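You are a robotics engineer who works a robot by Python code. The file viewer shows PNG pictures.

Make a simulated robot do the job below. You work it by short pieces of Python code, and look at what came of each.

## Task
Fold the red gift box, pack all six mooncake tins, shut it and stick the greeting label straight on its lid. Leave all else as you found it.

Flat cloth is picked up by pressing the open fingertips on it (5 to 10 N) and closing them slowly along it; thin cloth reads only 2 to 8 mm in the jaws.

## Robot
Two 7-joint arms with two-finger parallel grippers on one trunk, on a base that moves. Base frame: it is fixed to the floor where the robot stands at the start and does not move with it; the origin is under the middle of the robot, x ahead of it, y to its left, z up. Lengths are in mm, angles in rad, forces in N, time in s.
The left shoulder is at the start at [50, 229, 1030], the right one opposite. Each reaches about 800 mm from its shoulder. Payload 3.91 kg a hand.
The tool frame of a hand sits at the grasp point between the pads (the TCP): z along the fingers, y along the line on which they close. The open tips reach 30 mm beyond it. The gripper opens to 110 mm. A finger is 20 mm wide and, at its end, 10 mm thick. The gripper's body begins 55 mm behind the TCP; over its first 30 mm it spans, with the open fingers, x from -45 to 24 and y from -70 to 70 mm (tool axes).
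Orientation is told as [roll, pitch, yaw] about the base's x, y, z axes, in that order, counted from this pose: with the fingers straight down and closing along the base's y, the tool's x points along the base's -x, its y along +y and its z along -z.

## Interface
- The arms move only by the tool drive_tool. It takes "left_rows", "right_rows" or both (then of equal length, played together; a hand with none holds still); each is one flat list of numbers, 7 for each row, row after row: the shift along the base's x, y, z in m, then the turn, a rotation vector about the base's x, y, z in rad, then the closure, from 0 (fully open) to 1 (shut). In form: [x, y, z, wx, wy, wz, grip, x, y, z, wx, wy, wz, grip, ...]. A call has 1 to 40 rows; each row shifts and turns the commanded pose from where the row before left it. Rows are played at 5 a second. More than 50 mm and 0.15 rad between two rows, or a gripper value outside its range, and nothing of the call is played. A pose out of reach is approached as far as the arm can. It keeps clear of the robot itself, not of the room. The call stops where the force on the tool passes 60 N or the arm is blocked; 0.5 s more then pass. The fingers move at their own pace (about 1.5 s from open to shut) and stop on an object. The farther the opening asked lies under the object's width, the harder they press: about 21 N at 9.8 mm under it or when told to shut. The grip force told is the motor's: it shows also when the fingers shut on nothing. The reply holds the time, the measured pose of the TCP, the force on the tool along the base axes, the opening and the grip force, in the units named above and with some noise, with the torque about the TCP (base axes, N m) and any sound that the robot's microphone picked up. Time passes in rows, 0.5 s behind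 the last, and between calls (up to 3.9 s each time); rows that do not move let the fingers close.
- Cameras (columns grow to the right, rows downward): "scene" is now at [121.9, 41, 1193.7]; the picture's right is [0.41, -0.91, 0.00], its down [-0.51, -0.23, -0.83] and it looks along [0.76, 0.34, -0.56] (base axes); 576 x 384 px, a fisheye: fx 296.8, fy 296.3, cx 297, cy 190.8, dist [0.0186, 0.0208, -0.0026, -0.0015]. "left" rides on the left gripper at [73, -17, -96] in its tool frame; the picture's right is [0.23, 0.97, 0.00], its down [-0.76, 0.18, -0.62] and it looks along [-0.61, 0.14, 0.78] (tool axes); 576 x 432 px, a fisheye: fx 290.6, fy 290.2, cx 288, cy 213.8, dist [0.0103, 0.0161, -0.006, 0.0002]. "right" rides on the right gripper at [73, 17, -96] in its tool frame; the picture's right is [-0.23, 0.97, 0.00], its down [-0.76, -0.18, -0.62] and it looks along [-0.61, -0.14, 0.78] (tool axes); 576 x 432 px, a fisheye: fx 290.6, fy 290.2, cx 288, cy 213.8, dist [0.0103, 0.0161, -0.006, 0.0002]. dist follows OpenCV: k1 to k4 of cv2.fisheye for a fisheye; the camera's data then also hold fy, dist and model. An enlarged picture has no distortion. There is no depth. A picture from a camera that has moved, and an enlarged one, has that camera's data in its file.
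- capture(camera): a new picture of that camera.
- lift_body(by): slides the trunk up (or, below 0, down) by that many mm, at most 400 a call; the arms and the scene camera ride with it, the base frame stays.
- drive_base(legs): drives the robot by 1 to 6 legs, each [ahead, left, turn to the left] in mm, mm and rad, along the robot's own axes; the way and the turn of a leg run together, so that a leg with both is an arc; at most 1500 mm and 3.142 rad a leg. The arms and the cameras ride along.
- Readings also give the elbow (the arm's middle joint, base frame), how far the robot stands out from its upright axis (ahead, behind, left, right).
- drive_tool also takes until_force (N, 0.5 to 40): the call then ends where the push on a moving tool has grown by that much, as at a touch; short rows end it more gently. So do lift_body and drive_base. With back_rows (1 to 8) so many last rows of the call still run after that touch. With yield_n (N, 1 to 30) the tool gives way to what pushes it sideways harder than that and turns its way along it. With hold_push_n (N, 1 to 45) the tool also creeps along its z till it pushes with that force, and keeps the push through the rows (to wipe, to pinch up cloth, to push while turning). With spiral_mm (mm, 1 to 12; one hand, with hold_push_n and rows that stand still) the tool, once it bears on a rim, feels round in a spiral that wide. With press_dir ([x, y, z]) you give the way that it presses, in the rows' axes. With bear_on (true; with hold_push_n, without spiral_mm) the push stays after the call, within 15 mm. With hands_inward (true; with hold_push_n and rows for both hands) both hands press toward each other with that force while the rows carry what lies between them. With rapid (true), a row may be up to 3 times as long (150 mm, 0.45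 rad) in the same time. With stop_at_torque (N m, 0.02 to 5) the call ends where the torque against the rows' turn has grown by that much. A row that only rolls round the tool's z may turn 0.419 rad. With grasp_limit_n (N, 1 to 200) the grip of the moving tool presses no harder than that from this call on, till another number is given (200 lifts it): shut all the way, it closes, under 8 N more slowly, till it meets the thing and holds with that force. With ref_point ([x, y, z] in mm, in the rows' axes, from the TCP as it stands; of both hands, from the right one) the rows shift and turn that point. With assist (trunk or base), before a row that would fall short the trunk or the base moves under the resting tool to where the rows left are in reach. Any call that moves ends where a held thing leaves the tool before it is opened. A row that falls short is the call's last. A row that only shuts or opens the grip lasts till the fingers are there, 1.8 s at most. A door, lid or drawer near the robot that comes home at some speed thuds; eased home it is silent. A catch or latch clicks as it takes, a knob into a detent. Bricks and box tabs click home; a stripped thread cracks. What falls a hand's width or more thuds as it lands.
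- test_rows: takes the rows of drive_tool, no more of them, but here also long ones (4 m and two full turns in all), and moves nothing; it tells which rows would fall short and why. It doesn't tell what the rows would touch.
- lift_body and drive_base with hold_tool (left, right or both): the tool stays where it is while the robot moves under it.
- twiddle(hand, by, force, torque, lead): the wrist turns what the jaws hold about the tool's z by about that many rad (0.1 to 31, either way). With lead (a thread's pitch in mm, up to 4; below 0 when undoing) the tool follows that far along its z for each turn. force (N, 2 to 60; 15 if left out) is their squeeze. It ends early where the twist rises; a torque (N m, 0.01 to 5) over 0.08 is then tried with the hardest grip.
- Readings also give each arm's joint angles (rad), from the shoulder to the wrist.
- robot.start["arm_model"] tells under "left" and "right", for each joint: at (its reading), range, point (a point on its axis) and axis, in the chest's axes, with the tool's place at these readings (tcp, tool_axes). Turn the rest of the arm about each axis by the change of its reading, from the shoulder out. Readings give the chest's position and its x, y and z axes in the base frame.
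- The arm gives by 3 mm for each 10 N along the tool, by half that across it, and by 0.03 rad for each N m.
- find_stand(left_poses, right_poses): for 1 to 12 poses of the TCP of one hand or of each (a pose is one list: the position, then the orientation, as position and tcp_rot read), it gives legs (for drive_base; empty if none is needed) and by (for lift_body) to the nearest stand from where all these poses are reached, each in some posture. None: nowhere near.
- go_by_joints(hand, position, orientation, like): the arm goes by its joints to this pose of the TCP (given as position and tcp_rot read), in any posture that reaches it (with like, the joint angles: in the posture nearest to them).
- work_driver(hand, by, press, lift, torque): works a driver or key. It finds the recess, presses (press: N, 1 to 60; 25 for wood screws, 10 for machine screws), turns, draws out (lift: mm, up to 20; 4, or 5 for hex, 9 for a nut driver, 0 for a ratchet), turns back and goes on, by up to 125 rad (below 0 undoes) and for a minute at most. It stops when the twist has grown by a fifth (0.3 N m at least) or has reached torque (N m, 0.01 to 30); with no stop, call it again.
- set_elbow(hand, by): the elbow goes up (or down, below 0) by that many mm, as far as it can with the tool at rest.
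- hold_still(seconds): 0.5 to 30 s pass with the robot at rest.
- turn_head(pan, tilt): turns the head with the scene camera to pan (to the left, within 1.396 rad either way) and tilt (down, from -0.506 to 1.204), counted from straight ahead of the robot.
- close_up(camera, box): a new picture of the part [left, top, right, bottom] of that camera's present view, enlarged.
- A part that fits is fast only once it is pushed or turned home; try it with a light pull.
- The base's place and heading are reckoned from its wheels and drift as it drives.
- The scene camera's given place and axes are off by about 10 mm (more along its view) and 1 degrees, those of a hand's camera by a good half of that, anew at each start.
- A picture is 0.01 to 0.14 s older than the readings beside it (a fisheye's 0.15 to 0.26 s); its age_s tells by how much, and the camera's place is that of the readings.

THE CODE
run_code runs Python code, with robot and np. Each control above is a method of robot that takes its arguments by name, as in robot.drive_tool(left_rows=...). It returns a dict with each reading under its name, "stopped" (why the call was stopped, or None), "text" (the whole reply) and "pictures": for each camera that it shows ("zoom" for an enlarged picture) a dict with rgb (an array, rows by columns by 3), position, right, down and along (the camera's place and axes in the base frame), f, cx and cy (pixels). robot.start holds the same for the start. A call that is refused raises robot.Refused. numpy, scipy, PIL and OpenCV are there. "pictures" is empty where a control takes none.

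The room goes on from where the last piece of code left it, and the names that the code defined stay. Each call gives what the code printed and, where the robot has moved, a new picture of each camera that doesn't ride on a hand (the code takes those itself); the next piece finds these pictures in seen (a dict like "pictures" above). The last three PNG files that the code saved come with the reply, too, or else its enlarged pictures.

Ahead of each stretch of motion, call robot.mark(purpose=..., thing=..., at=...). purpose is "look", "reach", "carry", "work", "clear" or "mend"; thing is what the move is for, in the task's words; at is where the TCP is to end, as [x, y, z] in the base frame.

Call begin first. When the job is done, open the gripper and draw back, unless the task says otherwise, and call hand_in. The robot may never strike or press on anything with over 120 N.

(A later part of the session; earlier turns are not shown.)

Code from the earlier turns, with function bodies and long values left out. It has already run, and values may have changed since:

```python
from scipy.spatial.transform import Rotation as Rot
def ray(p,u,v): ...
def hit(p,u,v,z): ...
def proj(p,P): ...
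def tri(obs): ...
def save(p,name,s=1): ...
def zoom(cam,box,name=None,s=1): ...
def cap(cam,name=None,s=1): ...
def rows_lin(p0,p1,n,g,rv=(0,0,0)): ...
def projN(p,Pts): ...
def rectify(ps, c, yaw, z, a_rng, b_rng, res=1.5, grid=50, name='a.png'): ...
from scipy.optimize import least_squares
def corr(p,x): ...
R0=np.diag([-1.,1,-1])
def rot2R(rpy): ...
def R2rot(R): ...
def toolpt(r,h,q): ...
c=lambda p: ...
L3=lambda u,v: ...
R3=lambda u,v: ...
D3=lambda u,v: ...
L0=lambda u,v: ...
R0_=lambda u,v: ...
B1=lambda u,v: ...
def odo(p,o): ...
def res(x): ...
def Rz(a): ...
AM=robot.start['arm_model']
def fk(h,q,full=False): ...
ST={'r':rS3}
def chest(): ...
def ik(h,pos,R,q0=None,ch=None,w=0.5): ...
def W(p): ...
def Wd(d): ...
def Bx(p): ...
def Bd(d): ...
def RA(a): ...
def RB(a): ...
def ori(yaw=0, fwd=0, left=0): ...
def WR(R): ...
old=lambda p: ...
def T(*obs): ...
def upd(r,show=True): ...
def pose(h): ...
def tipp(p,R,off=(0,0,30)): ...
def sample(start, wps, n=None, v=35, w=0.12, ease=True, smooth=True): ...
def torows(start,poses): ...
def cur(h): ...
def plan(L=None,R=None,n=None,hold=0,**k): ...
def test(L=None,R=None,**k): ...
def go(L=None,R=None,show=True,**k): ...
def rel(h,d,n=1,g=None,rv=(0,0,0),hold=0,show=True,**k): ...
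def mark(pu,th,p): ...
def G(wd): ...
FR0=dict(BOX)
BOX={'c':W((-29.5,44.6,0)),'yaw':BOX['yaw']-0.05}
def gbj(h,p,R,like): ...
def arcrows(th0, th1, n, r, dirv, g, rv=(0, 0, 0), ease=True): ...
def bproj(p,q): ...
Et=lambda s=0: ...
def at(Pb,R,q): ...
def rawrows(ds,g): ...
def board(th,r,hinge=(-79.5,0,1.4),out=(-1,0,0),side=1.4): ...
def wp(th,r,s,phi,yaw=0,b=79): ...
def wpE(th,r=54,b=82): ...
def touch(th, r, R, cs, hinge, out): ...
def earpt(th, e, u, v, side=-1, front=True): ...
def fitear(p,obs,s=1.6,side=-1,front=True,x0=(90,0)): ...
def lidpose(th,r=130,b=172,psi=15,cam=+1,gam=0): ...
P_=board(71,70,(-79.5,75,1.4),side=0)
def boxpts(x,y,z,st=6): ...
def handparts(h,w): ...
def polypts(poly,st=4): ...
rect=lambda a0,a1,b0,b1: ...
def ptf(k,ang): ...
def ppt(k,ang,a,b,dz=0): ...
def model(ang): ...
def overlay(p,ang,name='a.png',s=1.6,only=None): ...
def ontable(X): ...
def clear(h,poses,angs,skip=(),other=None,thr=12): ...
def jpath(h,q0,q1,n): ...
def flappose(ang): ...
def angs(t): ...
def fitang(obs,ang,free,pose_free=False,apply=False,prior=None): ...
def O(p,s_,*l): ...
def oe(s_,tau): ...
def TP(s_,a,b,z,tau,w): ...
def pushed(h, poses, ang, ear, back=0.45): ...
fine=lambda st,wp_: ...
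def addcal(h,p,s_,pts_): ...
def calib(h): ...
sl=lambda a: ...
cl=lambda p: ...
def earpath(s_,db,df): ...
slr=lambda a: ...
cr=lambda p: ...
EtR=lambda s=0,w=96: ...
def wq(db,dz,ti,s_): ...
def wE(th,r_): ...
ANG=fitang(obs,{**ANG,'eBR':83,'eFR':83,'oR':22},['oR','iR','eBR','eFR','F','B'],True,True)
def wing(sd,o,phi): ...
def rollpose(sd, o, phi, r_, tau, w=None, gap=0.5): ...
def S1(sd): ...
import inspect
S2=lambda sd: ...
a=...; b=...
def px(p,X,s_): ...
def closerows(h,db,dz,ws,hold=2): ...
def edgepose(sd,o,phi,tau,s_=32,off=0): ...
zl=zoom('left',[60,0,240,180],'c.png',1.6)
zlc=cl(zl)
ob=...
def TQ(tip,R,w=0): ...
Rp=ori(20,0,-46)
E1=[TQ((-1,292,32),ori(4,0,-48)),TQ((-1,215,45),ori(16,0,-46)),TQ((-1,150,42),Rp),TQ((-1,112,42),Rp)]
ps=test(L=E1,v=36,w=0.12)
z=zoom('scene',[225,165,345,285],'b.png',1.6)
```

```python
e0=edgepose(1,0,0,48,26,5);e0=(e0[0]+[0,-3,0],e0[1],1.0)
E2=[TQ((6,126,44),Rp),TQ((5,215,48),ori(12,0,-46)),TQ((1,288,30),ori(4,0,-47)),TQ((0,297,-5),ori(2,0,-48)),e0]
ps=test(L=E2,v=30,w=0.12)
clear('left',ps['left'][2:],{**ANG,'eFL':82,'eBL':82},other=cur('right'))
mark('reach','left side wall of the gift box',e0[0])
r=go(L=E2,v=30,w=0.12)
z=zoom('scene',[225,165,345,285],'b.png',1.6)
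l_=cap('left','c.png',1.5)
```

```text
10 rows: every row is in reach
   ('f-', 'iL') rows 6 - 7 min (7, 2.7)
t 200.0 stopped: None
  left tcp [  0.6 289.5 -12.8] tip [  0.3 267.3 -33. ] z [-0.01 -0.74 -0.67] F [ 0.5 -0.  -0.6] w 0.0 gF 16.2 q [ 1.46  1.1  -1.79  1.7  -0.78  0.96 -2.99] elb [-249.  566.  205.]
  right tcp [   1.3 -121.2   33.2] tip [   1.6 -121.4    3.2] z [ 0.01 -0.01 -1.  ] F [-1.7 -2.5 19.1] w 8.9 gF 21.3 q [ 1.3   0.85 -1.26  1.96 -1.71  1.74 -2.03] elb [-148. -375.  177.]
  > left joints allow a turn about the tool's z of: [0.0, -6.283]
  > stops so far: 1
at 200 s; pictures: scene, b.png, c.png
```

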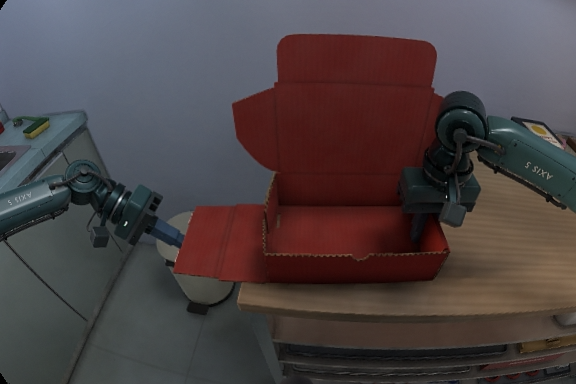

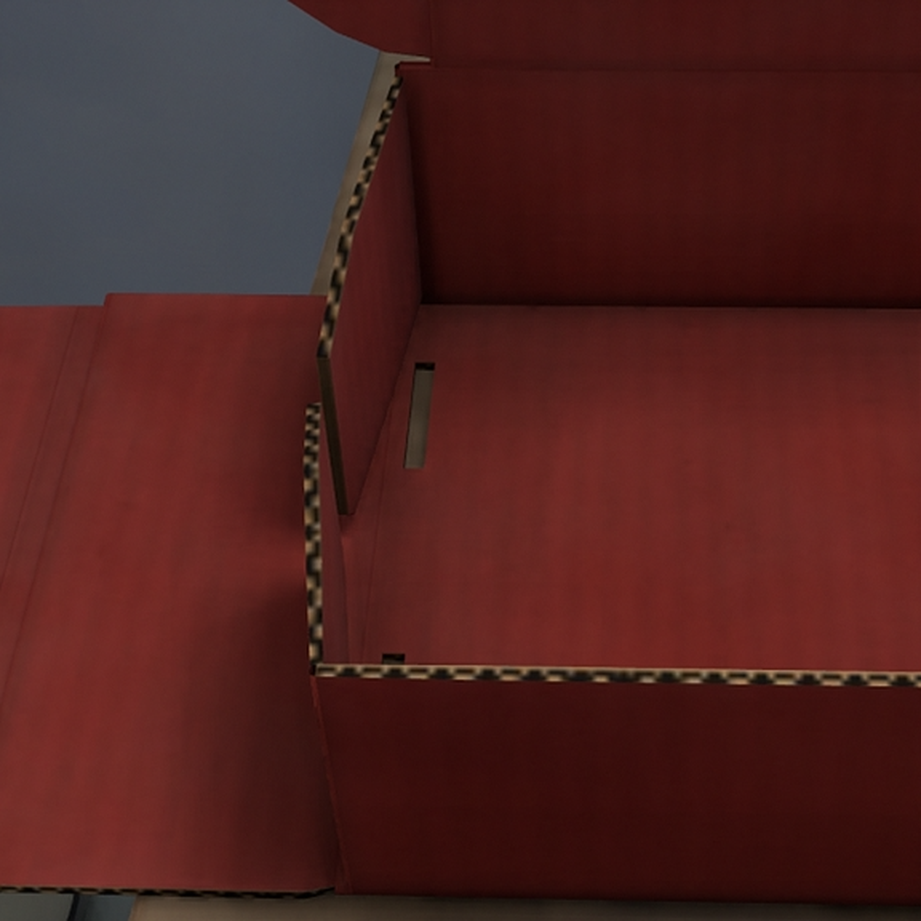

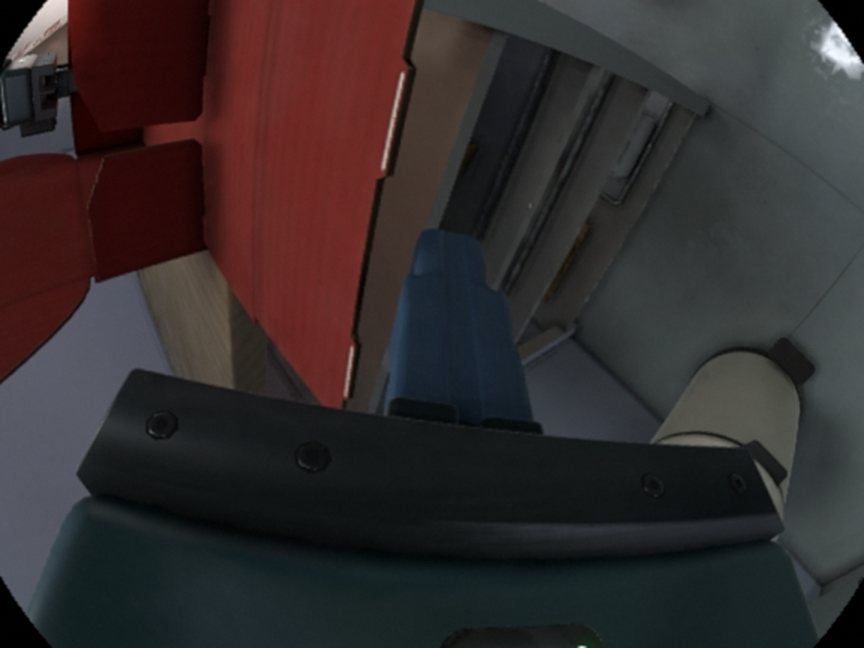

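```python
ANG.update(eFL=83,eBL=83)
offs=lambda L,d:[(q[0]+np.array(d,float),q[1],q[2]) for q in L]
A2=offs([edgepose(1,8,1,48),edgepose(1,22,4,46)]+S1(1),(0,-2,0))
ps=test(L=A2,v=18,w=0.1)
mark('work','left side wall of the gift box',A2[-1][0])
r=go(L=A2,v=18,w=0.1,hold=2)
z=zoom('scene',[180,120,360,300],'b.png',1.5)
l_=cap('left','c.png',1.5)
```

```text
17 rows: every row is in reach
t 203.8 stopped: None
  left tcp [ -1.6 126.7 122. ] tip [ -1.4 114.2  94.7] z [ 0.01 -0.42 -0.91] F [ 2.2 -0.2  2.4] w 69.9 gF 0.5 q [ 1.94  0.61 -1.83  1.82 -1.08  1.08 -2.09] elb [-149.  462.  322.]
  right tcp [   1.3 -121.2   33.2] tip [   1.6 -121.4    3.2] z [ 0.01 -0.01 -1.  ] F [-1.9 -2.3 20.5] w 8.9 gF 21.2 q [ 1.3   0.85 -1.26  1.96 -1.71  1.73 -2.03] elb [-150. -377.  176.]
  > left joints allow a turn about the tool's z of: [0.873, -5.585]
  > stops so far: 1
at 204 s; pictures: scene, b.png, c.png
```

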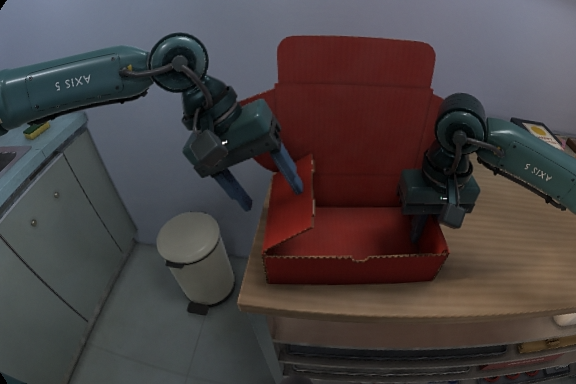

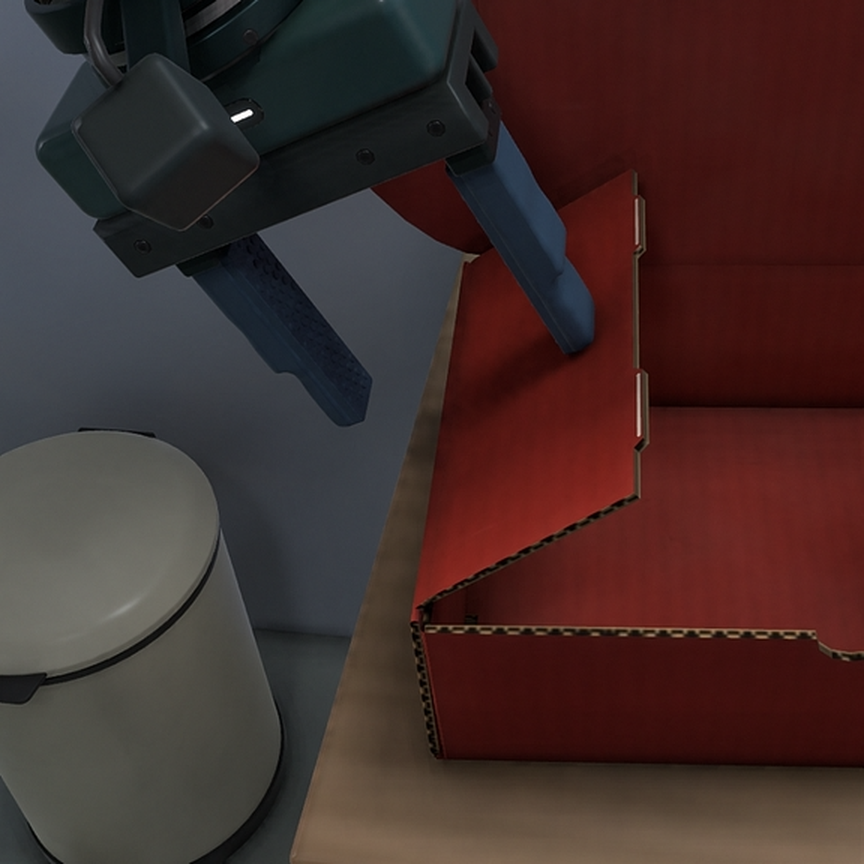

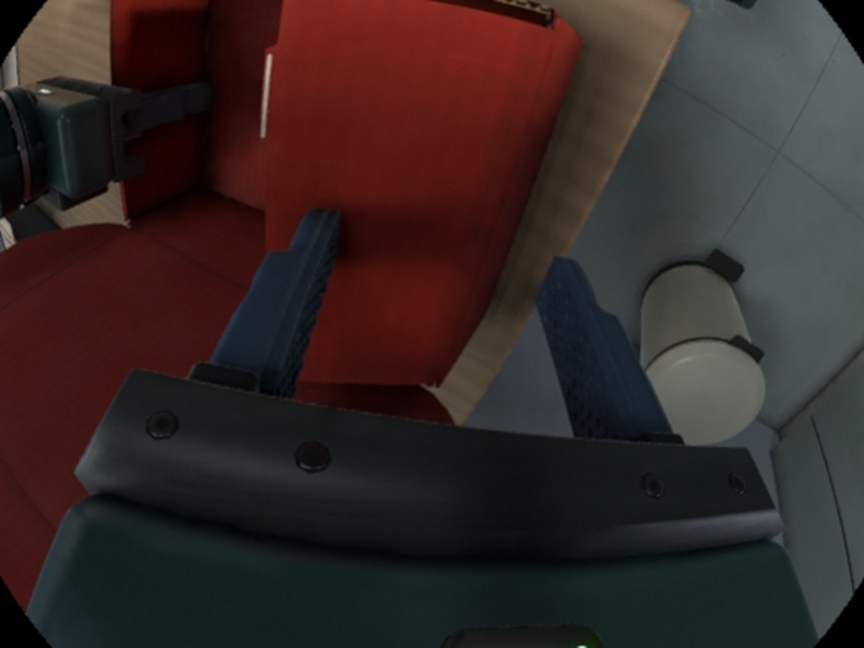

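```python
lc=cl(l_);lc['cam']='left'
ob=O(lc,1.5,('oL',-80.5,198,-1.4,582,40),('oL',80.5,198,-1.4,440,388),('iL',-56,279,-1.4,265,55),('iL',-28,279,-1.4,259,137),('iL',-58,276,-1.4,277,45),('F',-152.5,121.5,-1.4,554,9))
A=fitang(ob,{**wing(1,90,58),'F':87.5},['iL','F'],pose_free=True)
ob=O(z,1.5,('oL',-80.5,198,-1.4,412,621),('oL',80.5,198,-1.4,464,262),('iL',-73.5,276,-1.4,635,495),('iL',73.5,276,-1.4,633,172),('F',-152.5,121.5,0,426,628),('oL',-80.5,124.5,-1.4,431,757))
A=fitang(ob,{**wing(1,90,58),'F':87.5},['iL','F','oL'],pose_free=True)
P,R=pose('left');w=ST['r']['left_grip_width']
for y in (w/2,w/2+10,-w/2,-w/2-10): print(y,px(c(z),P+R@[10,y,30],1.5))
S3=[rollpose(1,90,88,53,20,80)]+[rollpose(1,90,ph,r_,ta) for ph,r_,ta in zip((105,120,135,148,157),(54,57,61,65,68),(15,9,4,0,0))]
for q in S3: print(q[0].round(1),(q[0]+q[1]@[0,0,30]).round(1),round(110*(1-q[2]),1))
clear('left',S3,[wing(1,90,ph) for ph in (88,105,120,135,148,157)],other=cur('right'))
```

```text
{'iL': 26.1, 'F': 85.9, 'da': -3.8, 'db': -2.9, 'mrad': -32.6} [-15.  -8.  -7.   6.   6.  -5.   2.   8.   6.  -1.   6.   2.]
{'iL': 27.0, 'F': 87.7, 'oL': 90.2, 'da': -0.9, 'db': -4.2, 'mrad': 3.5} [-2. -1. -0.  1.  1. -1.  1. -1. -2. -0.  2.  1.]
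34.95 [360. 427.]
44.95 [334. 436.]
-34.95 [556. 363.]
-44.95 [585. 353.]
[  0.  115.   97.7] [  0.  104.7  69.5] 80.0
[  0.  104.2  87.5] [ 0.  96.4 58.5] 62.0
[  0.  102.1  76.2] [ 0.  97.4 46.5] 58.7
[  0.  102.2  63.5] [  0.  100.2  33.6] 52.6
[  0.  104.3  52.4] [  0.  104.3  22.4] 44.3
[  0.  108.1  44.2] [  0.  108.1  14.2] 36.6
   ('f-', 'iL') rows 0 - 5 min (0, 0.7)
   ('f+', 'eFL') rows 1 - 5 min (4, 3.5)
   ('f+', 'eBL') rows 1 - 5 min (4, 3.5)
   ('f+', 'oL') rows 1 - 5 min (4, 0.6)
   ('f+', 'sL') rows 1 - 5 min (5, 0.6)
   ('f+', 'iL') rows 3 - 5 min (4, 7.3)
   ('f+', 'base') rows 5 - 5 min (5, 11.6)
   ('f-', 'base') rows 5 - 5 min (5, 11.5)
at 204 s; pictures: none, as the robot has not moved
```

```python
S3o=offs(S3,(0,-2.5,0));S3o[-1]=(S3o[-1][0]+[0,0,-1.5],R0,S3o[-1][2])
mark('work','left inner wall of the gift box',(0,118.5,38))
r=go(L=S3o,v=9,w=0.06,until_force=15)
if not r['stopped']:
    P,_=pose('left')
    r=upd(robot.drive_tool(**closerows('left',118.4-P[1],1.0,[31,26,21,15,8,0],hold=2),until_force=28))
    if not r['stopped'] and r['left_grip_width']<10.5:
        r=rel('left',(0,0,-18),n=6,g=1.0,until_force=40)
z=zoom('scene',[200,130,470,300],'b.png',1.5)
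l_=cap('left','c.png',1.5)
```

```text
t 207.9 stopped: None
  left tcp [  1.3 106.   42.1] tip [  1.2 106.3  12.1] z [-0.    0.01 -1.  ] F [1.3 0.4 2.6] w 37.5 gF 1.6 q [ 1.93  0.26 -2.01  1.69 -1.24  1.22 -1.9 ] elb [-108.  367.  332.]
  right tcp [   1.3 -121.2   33.2] tip [   1.6 -121.4    3.2] z [ 0.01 -0.01 -1.  ] F [-2.8 -1.6 19.4] w 8.9 gF 21.3 q [ 1.3   0.85 -1.26  1.96 -1.71  1.73 -2.03] elb [-148. -377.  178.]
  > left joints allow a turn about the tool's z of: [1.047, -5.236]
  > stops so far: 1
t 210.1 stopped: None
  left tcp [  0.  120.4  44.7] tip [  0.  120.6  14.7] z [ 0.    0.01 -1.  ] F [0.8 5.  4.3] w 8.9 gF 21.3 q [ 1.94  0.3  -2.02  1.71 -1.25  1.22 -1.91] elb [-111.  378.  330.]
  right tcp [   1.3 -121.2   33.2] tip [   1.6 -121.5    3.2] z [ 0.01 -0.01 -1.  ] F [-1.8 -3.5 19.2] w 8.9 gF 20.4 q [ 1.3   0.85 -1.26  1.96 -1.72  1.73 -2.03] elb [-148. -377.  178.]
  > left joints allow a turn about the tool's z of: [1.047, -5.236]
  > stops so far: 1
t 211.6 stopped: None
  left tcp [  1.2 119.3  34. ] tip [  1.4 119.4   4. ] z [ 0.01  0.01 -1.  ] F [-1.6  6.1 23.1] w 9.4 gF 21.0 q [ 1.92  0.29 -2.03  1.71 -1.27  1.2  -1.9 ] elb [-110.  379.  325.]
  right tcp [   1.4 -121.2   33.2] tip [   1.7 -121.5    3.2] z [ 0.01 -0.01 -1.  ] F [ 1.5 -1.7 18.9] w 8.9 gF 20.3 q [ 1.3   0.85 -1.27  1.95 -1.72  1.73 -2.03] elb [-148. -377.  178.]
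  > left joints allow a turn about the tool's z of: [1.047, -5.236]
  > heard: click, click
  > stops so far: 1
at 212 s; pictures: scene, b.png, c.png
```

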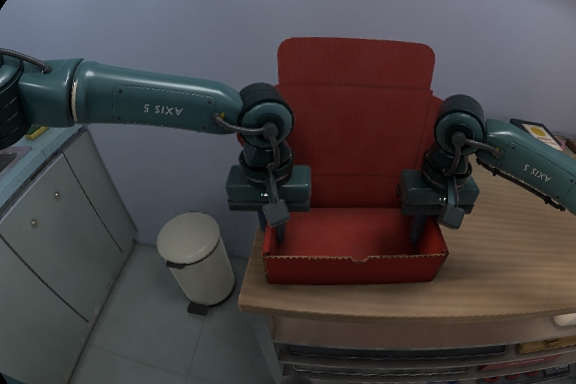

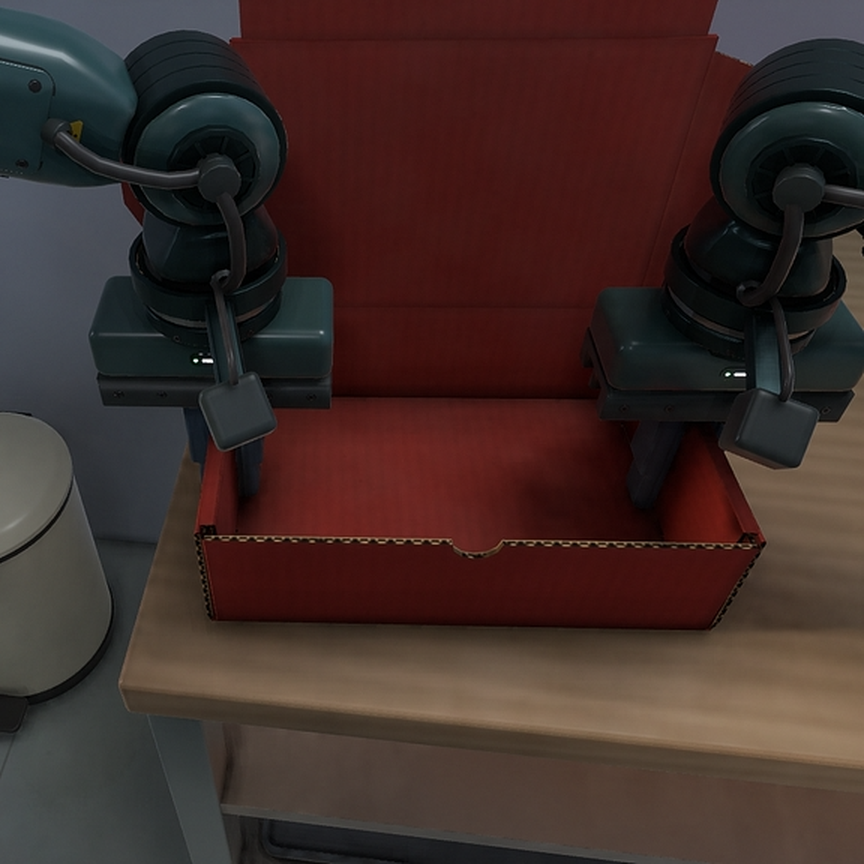

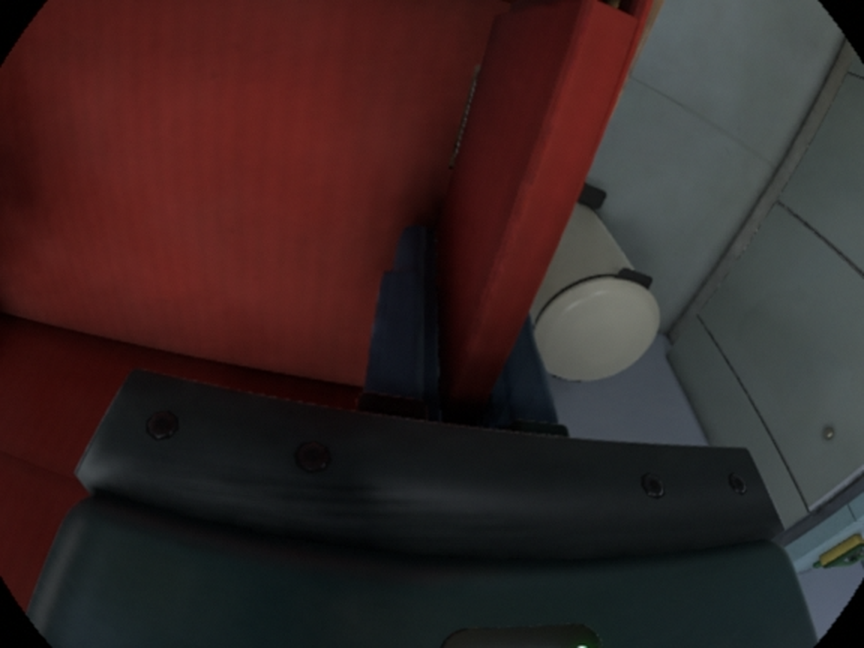

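```python
ANG.update(F=88,B=89,oL=90,sL=90,iL=90,eFL=90,eBL=90)
robot.mark(purpose='look',thing='mooncake tins',at=[float(x) for x in ST['r']['right_position']])
r=upd(robot.turn_head(pan=-0.75,tilt=0.5))
p=cap('scene','a.png',1.7)
print(r['text'])
print(FR0)
```

```text
t 213.1 stopped: None
  left tcp [  1.3 119.1  33.9] tip [  1.5 119.3   3.9] z [ 0.01  0.01 -1.  ] F [-2.   6.1 20.9] w 9.1 gF 21.3 q [ 1.92  0.29 -2.02  1.71 -1.27  1.2  -1.91] elb [-110.  379.  325.]
  right tcp [   1.4 -121.3   33.2] tip [   1.7 -121.6    3.2] z [ 0.01 -0.01 -1.  ] F [ 0.6 -2.6 18.5] w 8.9 gF 20.8 q [ 1.3   0.85 -1.27  1.95 -1.72  1.73 -2.03] elb [-148. -377.  178.]
  > stops so far: 1
time_s: 213.1
left_position: [660.6, 655.9, 834.0]
left_tcp_rot: [0.006, -0.008, 0.226]
left_wrist_force: [-3.3, 5.5, 20.9]
left_moment: [0.07, -0.1, 0.09]
left_grip_width: 9.1
left_gripper_force: 21.3
left_joint angles: [1.92, 0.293, -2.025, 1.709, -1.271, 1.203, -1.906]
left_elbow: [494.1, 884.4, 1125.1]
right_position: [714.4, 421.5, 833.3]
right_tcp_rot: [-0.007, -0.01, 0.225]
right_wrist_force: [1.2, -2.4, 18.5]
right_moment: [0.02, 0.05, 0.18]
right_grip_width: 8.9
right_gripper_force: 20.8
right_joint angles: [1.295, 0.85, -1.267, 1.953, -1.716, 1.728, -2.032]
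right_elbow: [625.4, 139.0, 978.4]
trunk travel left (down, up): [-251.0, 252.0]
robot x, y, heading: [251.6, 504.9, 0.27]
stands out: [480.0, 295.0, 366.0, 516.0]
chest position: [249.7, 501.2, 1032.6]
chest axes: [[0.9635, 0.2676, 0.003], [-0.2676, 0.9635, -0.0008], [-0.0031, -0.0001, 1.0]]
head pan, tilt: [-0.75, 0.499]
stops so far: 1
{'c': array([828.09953865, 326.76999704, 798.5       ]), 'yaw': np.float64(0.2684065273893533)}
at 213 s; pictures: scene, a.png
```

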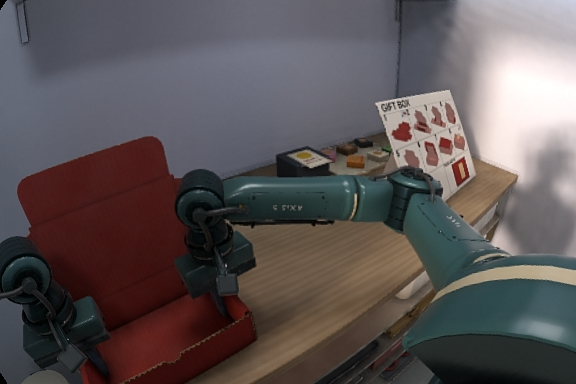

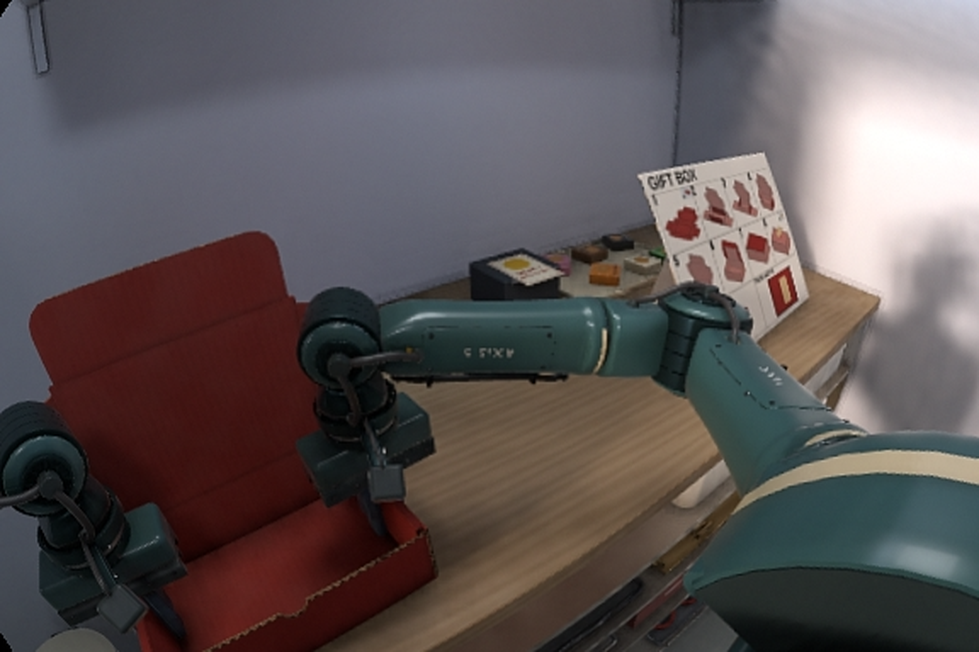

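```python
zt=zoom('scene',[305,105,405,205],'a.png',1.7)
zw=zoom('scene',[260,70,530,260],'b.png',1.7)
zc=zoom('scene',[375,85,485,200],'c.png',1.7)
```

```text
at 213 s; pictures: a.png, b.png, c.png
```

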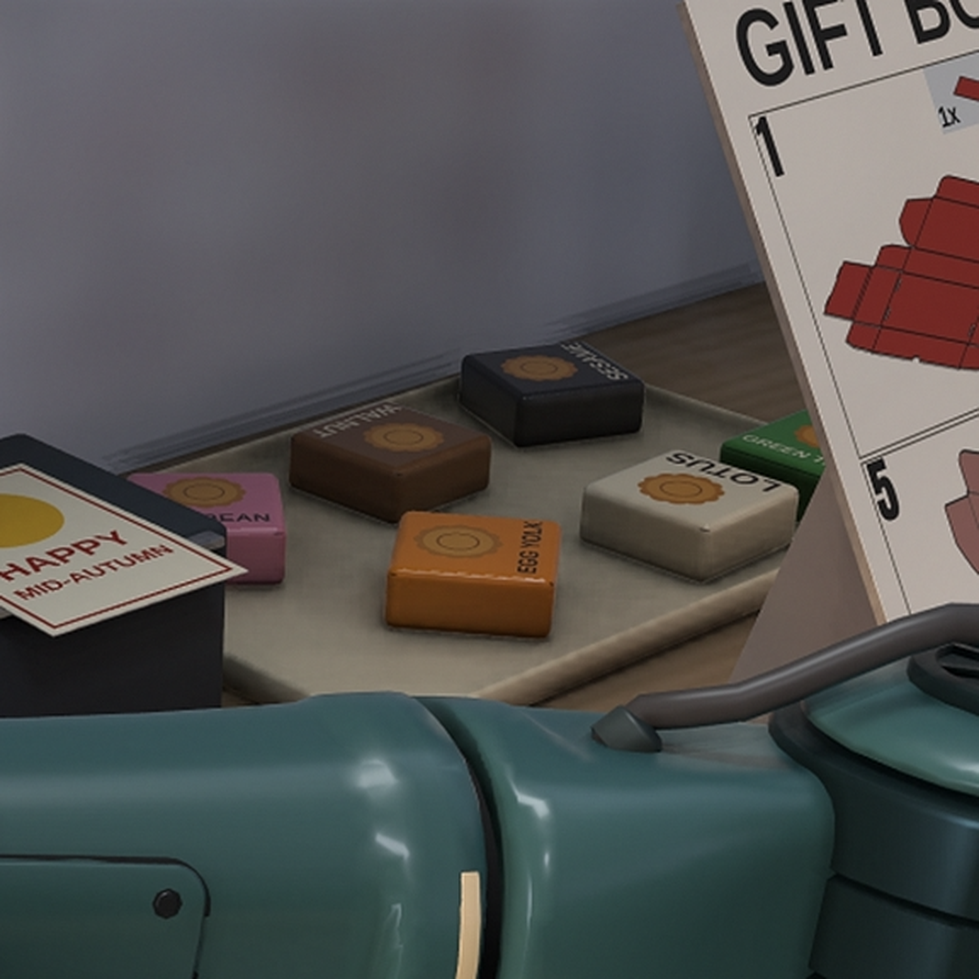

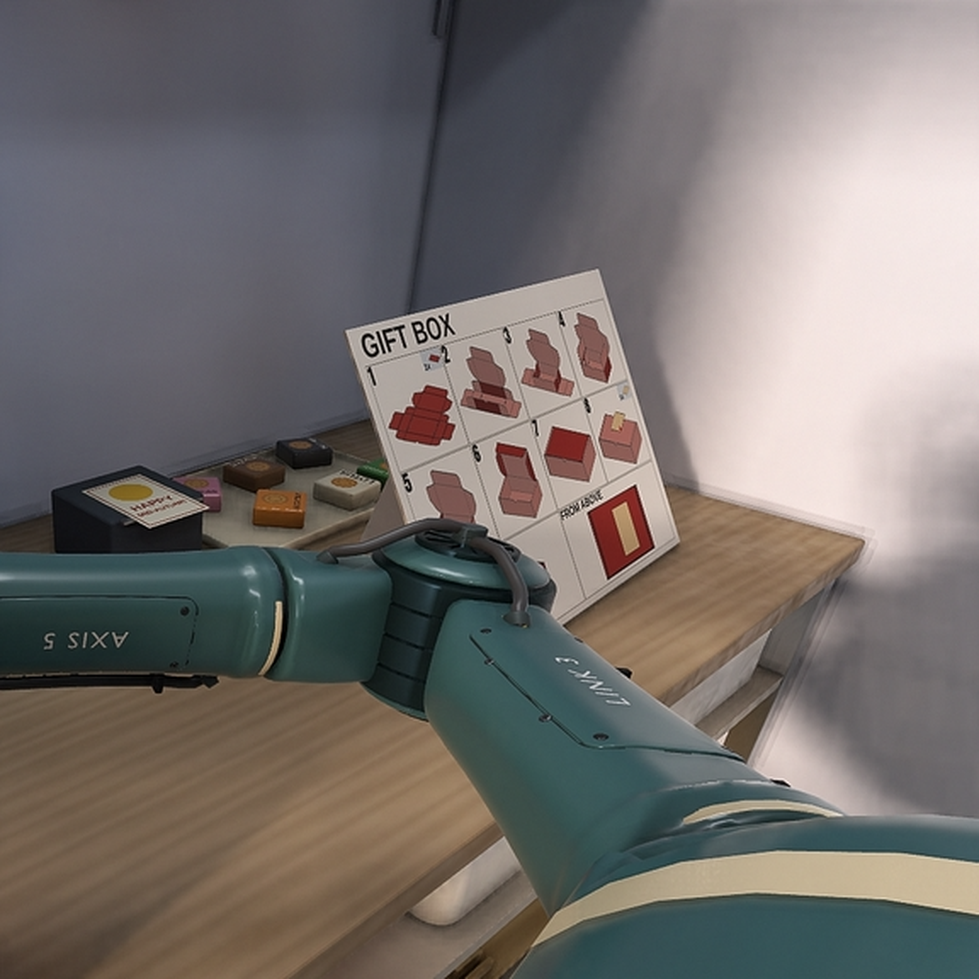

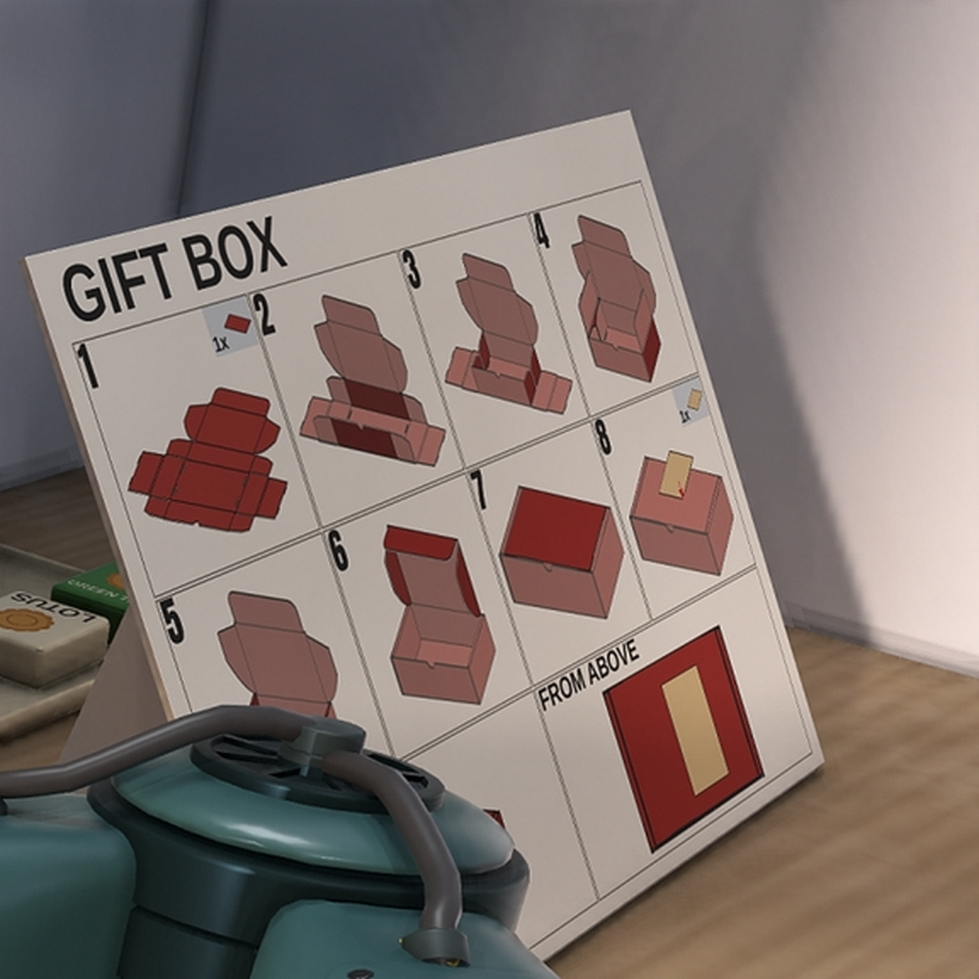

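```python
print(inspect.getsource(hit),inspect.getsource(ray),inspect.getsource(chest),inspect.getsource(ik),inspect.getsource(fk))
ZT=c(zt);ZW=c(zw);ZC=c(zc)
def H(p,u,v,s_,z): return hit(p,(u+0.5)/s_-0.5,(v+0.5)/s_-0.5,z)
for nm,uv in dict(frontR=(864,541),front1=(670,700),front2=(330,965),right_back=(680,488),wall1=(370,420),wall2=(0,528),cardBR=(680,541),cardB=(570,618)).items(): print(nm,H(ZW,*uv,1.7,800).round(0))
```

```text
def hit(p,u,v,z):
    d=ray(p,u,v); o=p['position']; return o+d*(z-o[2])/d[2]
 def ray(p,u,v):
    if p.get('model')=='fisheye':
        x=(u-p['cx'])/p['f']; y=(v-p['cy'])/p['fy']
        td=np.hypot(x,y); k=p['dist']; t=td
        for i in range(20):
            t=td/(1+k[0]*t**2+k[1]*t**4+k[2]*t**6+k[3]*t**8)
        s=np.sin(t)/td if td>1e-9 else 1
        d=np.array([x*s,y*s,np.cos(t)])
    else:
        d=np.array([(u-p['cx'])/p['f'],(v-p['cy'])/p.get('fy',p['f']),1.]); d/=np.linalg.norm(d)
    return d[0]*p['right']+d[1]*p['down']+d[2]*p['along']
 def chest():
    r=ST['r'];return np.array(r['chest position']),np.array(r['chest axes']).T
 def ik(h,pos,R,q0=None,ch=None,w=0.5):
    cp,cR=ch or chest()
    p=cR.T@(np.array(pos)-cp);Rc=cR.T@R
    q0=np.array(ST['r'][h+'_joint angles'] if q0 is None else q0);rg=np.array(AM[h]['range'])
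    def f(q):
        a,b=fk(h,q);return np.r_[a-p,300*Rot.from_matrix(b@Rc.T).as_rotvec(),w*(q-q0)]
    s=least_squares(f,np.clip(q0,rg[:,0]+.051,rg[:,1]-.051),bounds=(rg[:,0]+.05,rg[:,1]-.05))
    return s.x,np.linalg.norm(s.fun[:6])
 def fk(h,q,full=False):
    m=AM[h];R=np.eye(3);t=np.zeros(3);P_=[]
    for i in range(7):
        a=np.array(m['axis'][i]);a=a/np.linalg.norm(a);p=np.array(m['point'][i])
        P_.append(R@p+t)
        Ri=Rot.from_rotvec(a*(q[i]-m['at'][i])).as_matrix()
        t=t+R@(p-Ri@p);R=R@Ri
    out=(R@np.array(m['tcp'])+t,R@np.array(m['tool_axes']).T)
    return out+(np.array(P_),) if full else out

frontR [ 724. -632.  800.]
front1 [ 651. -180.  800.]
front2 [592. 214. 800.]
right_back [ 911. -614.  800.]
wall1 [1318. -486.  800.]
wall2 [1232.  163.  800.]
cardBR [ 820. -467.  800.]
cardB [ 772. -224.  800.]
at 213 s; pictures: none, as the robot has not moved
```

```python
TF={'c':np.array([523.,655.,800.1]),'yaw':0.155}
Tx=lambda P:Rz(-TF['yaw'])@(np.array(P,float)-TF['c'])
TW=lambda p:TF['c']+Rz(TF['yaw'])@np.array(p,float)
F0=lambda p:Tx(FR0['c']+Rz(FR0['yaw'])@np.array(p,float))
# corners in counter-clockwise order seen from above: index, top/bottom, pixel
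TOB={'orange':[(0,1,386,570),(1,1,557,577),(2,1,559,518),(3,1,402,511),(0,0,386,626),(1,0,551,637)],
'beige':[(0,1,581,485),(1,1,706,528),(2,1,799,488),(3,1,676,450),(0,0,581,540),(1,0,704,582),(2,0,797,541)],
'brown':[(0,1,291,437),(1,1,393,464),(2,1,492,431),(3,1,396,404),(0,0,290,487),(1,0,394,520),(2,0,490,485)],
'black':[(0,1,461,355),(1,1,520,394),(2,1,644,380),(3,1,575,342),(0,0,459,403),(1,0,517,446),(2,0,641,431)],
'pink':[(3,1,128,474),(2,1,278,473),(1,1,286,529),(1,0,284,581)],
'green':[(0,1,721,443),(3,1,803,411)]}
def tincorner(x,y,yaw,k,top,s_,h_,z0): 
    an=yaw+np.pi/4+k*np.pi/2;return np.array([x+s_/2**.5*np.cos(an),y+s_/2**.5*np.sin(an),z0+h_*top])
names=list(TOB)
def f(x):
    e=[]
    for i,n_ in enumerate(names):
        for k,t,u,v in TOB[n_]:
            e+=list((proj(ZT,TW(tincorner(*x[3+3*i:6+3*i],k,t,*x[:3])))+0.5)*1.7-0.5-[u,v])
    return np.r_[e,(x[2]-4)*3]
x0=[56,28,4]
for n_ in names:
    pts=np.array([Tx(H(ZT,u,v,1.7,832)) for k,t,u,v in TOB[n_] if t]);m=pts.mean(0)
    k0=TOB[n_][0][0]
    if n_=='green': m=m+[-15,-25,0]
    x0+=[m[0],m[1],np.arctan2(*(pts[0]-m)[[1,0]])-np.pi/4-k0*np.pi/2]
o=least_squares(f,x0);print(o.x[:3].round(1),np.abs(o.fun).max())
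TIN={n_:o.x[3+3*i:6+3*i].copy() for i,n_ in enumerate(names)}
for n_,v in TIN.items(): print(n_,v[:2].round(0),round((np.degrees(v[2])+45)%90-45,1))
print('robot',Tx([251.6,504.9,800]).round(0),'box',Tx(BOX['c']).round(0),np.degrees(BOX['yaw']-TF['yaw']))
for nm,q in dict(cardBL=(-185,-335,0),cardTL=(-37,-340,267),cardBR=(-203,-763,0),dispFL=(147,-257,0),dispFR=(132,-374,0),tray=(73,-394,0),lab1=(105,-270,77),lab2=(96,-345,77),lab3=(218,-284,77),lab4=(212,-361,77),orange=(117,-497,0)).items(): print(nm,F0(q).round(0))
for nm,uv in dict(frontR=(864,541),front1=(670,700),front2=(330,965),wall1=(370,420),wall2=(0,528),cardBR=(680,541),cardB=(570,618)).items(): print(nm,Tx(H(ZW,*uv,1.7,800)).round(0))
print('cardTL',Tx(H(ZW,348,329,1.7,1067)).round(0),'cardTR',Tx(H(ZW,598,269,1.7,1067)).round(0))
for uv in((645,385),(455,375),(480,700),(790,570),(225,655)): print('tray',Tx(H(ZT,*uv,1.7,812)).round(0))
```

```text
[56.4 21.6  4. ] 5.826493540005515
orange [ 434. -863.] 40.8
beige [ 421. -965.] 3.0
brown [ 533. -921.] 1.3
black [  547. -1027.] -20.1
pink [ 528. -817.] -39.3
green [  417. -1039.] 4.3
robot [-291. -106.   -0.] box [ 143. -139.    0.] 4.0139786873012495
cardBL [ 105. -725.   -2.]
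cardTL [ 252. -713.  265.]
cardBR [  135. -1152.    -2.]
dispFL [ 426. -610.   -2.]
dispFR [ 424. -728.   -2.]
tray [ 368. -755.   -2.]
lab1 [ 386. -628.   75.]
lab2 [ 385. -703.   75.]
lab3 [ 500. -629.   75.]
lab4 [ 502. -706.   75.]
orange [ 423. -852.   -2.]
frontR [   -0. -1302.    -0.]
front1 [  -3. -845.   -0.]
front2 [   1. -446.   -0.]
wall1 [  609. -1250.    -0.]
wall2 [ 625. -596.   -0.]
cardBR [  121. -1155.    -0.]
cardB [ 110. -906.   -0.]
cardTL [ 248. -715.  267.] cardTR [  265. -1131.   267.]
tray [  532. -1071.    12.]
tray [  593. -1019.    12.]
tray [ 363. -791.   12.]
tray [ 367. -956.   12.]
tray [ 443. -750.   12.]
at 213 s; pictures: none, as the robot has not moved
```

```python
print(robot.start['text'][:2500])
for k,v in AM['right'].items(): print(k,np.round(v,3).tolist())
a,b,P_=fk('right',np.zeros(7),True);print(a.round(0),b.round(2),P_.round(0))
```

```text
time_s: 0.0
left_position: [295.0, 294.6, 1040.0]
left_tcp_rot: [0.001, 0.0, 0.0]
left_wrist_force: [0.2, -0.5, -0.2]
left_moment: [0.0, 0.02, -0.02]
left_grip_width: 110.2
left_gripper_force: 0.0
left_joint angles: [0.003, 2.115, 0.506, 2.162, -0.845, 1.628, -2.384]
left_elbow: [65.6, 488.1, 1197.4]
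right_position: [414.2, -45.7, 935.0]
right_tcp_rot: [0.0, 0.0, 0.001]
right_wrist_force: [-0.1, -0.5, 0.3]
right_moment: [0.0, 0.0, 0.01]
right_grip_width: 109.8
right_gripper_force: 0.0
right_joint angles: [1.656, 0.393, -1.368, 1.763, -1.445, 1.785, -1.749]
right_elbow: [340.0, -327.5, 1060.3]
trunk travel left (down, up): [-250.0, 253.0]
robot x, y, heading: [-2.6, -0.6, -0.002]
stands out: [459.0, 295.0, 563.0, 389.0]
chest position: [0.0, -0.4, 1030.0]
chest axes: [[1.0, 0.0, 0.0], [0.0, 1.0, 0.0], [0.0, 0.0, 1.0]]
head pan, tilt: [0.417, 0.59]
at [1.657, 0.393, -1.368, 1.764, -1.445, 1.786, -1.749]
range [[-1.152, 2.967], [-0.401, 2.566], [-2.566, 2.566], [0.035, 2.513], [-2.862, 2.862], [-2.007, 2.007], [-3.002, 3.002]]
point [[50.0, -164.6, 0.0], [50.0, -229.0, 0.0], [135.6, -264.7, 7.4], [342.4, -329.8, 29.3], [378.5, -241.5, 52.3], [414.0, -45.4, 95.8], [414.0, -45.4, 40.8]]
axis [[0.0, -1.0, 0.0], [0.086, 0.0, -0.996], [0.92, -0.383, 0.08], [-0.161, -0.186, 0.969], [0.174, 0.961, 0.213], [-0.984, 0.178, 0.0], [0.0, 0.0, -1.0]]
Traceback (most recent call last):
  File "code117", line 2, in <module>
    for k,v in AM['right'].items(): print(k,np.round(v,3).tolist())
                                            ~~~~~~~~^^^^^
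numpy._core._exceptions._UFuncOutputCastingError: Cannot cast ufunc 'multiply' output from dtype('float64') to dtype('bool') with casting rule 'same_kind'
at 213 s; pictures: none, as the robot has not moved
```

```python
def R2rot(R): return Rot.from_matrix(R@R0.T).as_euler('xyz')
def Tori(yaw,fwd): return Rz(TF['yaw'])@Rz(np.radians(yaw))@RB(-fwd)@R0
def fs(hand,ps):
    r=robot.find_stand(**{hand+'_poses':[[float(x) for x in [*TW(p),*R2rot(R)]] for p,R in ps]})
    if r.get('legs') is None: print(r['text']);return
    x,y,h=ST['r']['robot x, y, heading']
    for a,l,t in r['legs']:
        if abs(t)>1e-6:
            S=np.sin(t)/t;C=(1-np.cos(t))/t;d=np.array([S*a-C*l,C*a+S*l,0])
        else: d=np.array([a,l,0.])
        dd=Rz(h)@d;x+=dd[0];y+=dd[1];h+=t
    print(r['text'],'->',Tx([x,y,800]).round(0),'head',round(np.degrees(h-TF['yaw']),1))
for fw in (0,20,35):
    for n_ in ('orange','black'):
        print(n_,fw,end=': ');fs('right',[((*TIN[n_][:2],20),Tori(0,fw))])
print('all');fs('right',[((*TIN[n_][:2],20),Tori(0,25)) for n_ in TIN])
print('all left');fs('left',[((*TIN[n_][:2],20),Tori(0,25)) for n_ in TIN])
```

```text
orange 0: legs: [[-75.0, -600.0, 0.0], [0.0, 0.0, 1.047]]
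by: 0.0 -> [-297. -711.   -0.] head 66.6
black 0: legs: None
by: None
orange 20: legs: [[-75.0, -600.0, 0.0], [0.0, 0.0, 0.524]]
by: 0.0 -> [-297. -711.   -0.] head 36.6
black 20: legs: None
by: None
orange 35: legs: [[-75.0, -450.0, 0.0], [0.0, 0.0, 0.524]]
by: 0.0 -> [-314. -562.   -0.] head 36.6
black 35: legs: [[-75.0, -600.0, 0.0], [0.0, 0.0, 1.047]]
by: 0.0 -> [-297. -711.   -0.] head 66.6
all
legs: None
by: None
all left
legs: None
by: None
at 213 s; pictures: scene
```

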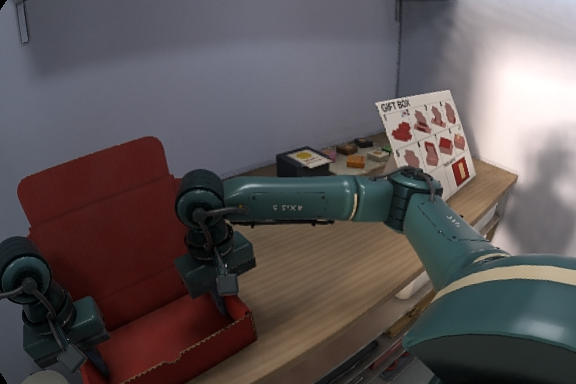

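```python
for v in (-250,-400,-550,-700):
    for u in (330,380,430,480,520,560,600):
        r=robot.find_stand(right_poses=[[float(x) for x in [*TW((u,v,20)),*R2rot(Tori(30,0))]]])
        if r.get('legs') is None: print(v,u,None);continue
        x,y,h=ST['r']['robot x, y, heading']
        for a,l,t in r['legs']:
            dd=Rz(h)@[a,l,0];x+=dd[0];y+=dd[1];h+=t
        print(v,u,r['legs'],r['by'],Tx([x,y,800])[:2].round(0),round(np.degrees(h-TF['yaw']),1))
```

```text
-250 330 [[0.0, 0.0, 0.262]] 0.0 [-291. -106.] 21.6
-250 380 [[0.0, 0.0, 0.524]] 0.0 [-291. -106.] 36.6
-250 430 [[0.0, 0.0, 1.047]] 0.0 [-291. -106.] 66.6
-250 480 [[0.0, 0.0, 1.047]] 0.0 [-291. -106.] 66.6
-250 520 None
-250 560 None
-250 600 None
-400 330 [[0.0, 0.0, 0.524]] 0.0 [-291. -106.] 36.6
-400 380 [[0.0, 0.0, 0.524]] 0.0 [-291. -106.] 36.6
-400 430 [[0.0, 0.0, 0.524]] 0.0 [-291. -106.] 36.6
-400 480 None
-400 520 None
-400 560 None
-400 600 None
-550 330 [[-75.0, -300.0, 0.0], [0.0, 0.0, 0.524]] 0.0 [-331. -413.] 36.6
-550 380 [[-75.0, -300.0, 0.0], [0.0, 0.0, 1.047]] 0.0 [-331. -413.] 66.6
-550 430 [[-75.0, -375.0, 0.0], [0.0, 0.0, 1.047]] 0.0 [-323. -488.] 66.6
-550 480 [[-75.0, -375.0, 0.0], [0.0, 0.0, 1.047]] 0.0 [-323. -488.] 66.6
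-550 520 None
-550 560 None
-550 600 None
-700 330 [[-75.0, -375.0, 0.0], [0.0, 0.0, 0.524]] 0.0 [-323. -488.] 36.6
-700 380 [[-75.0, -450.0, 0.0], [0.0, 0.0, 1.047]] 0.0 [-314. -562.] 66.6
-700 430 [[-75.0, -525.0, 0.0], [0.0, 0.0, 1.047]] 0.0 [-306. -637.] 66.6
-700 480 [[-75.0, -525.0, 0.0], [0.0, 0.0, 1.047]] 0.0 [-306. -637.] 66.6
-700 520 None
-700 560 None
-700 600 None
at 213 s; pictures: scene
```

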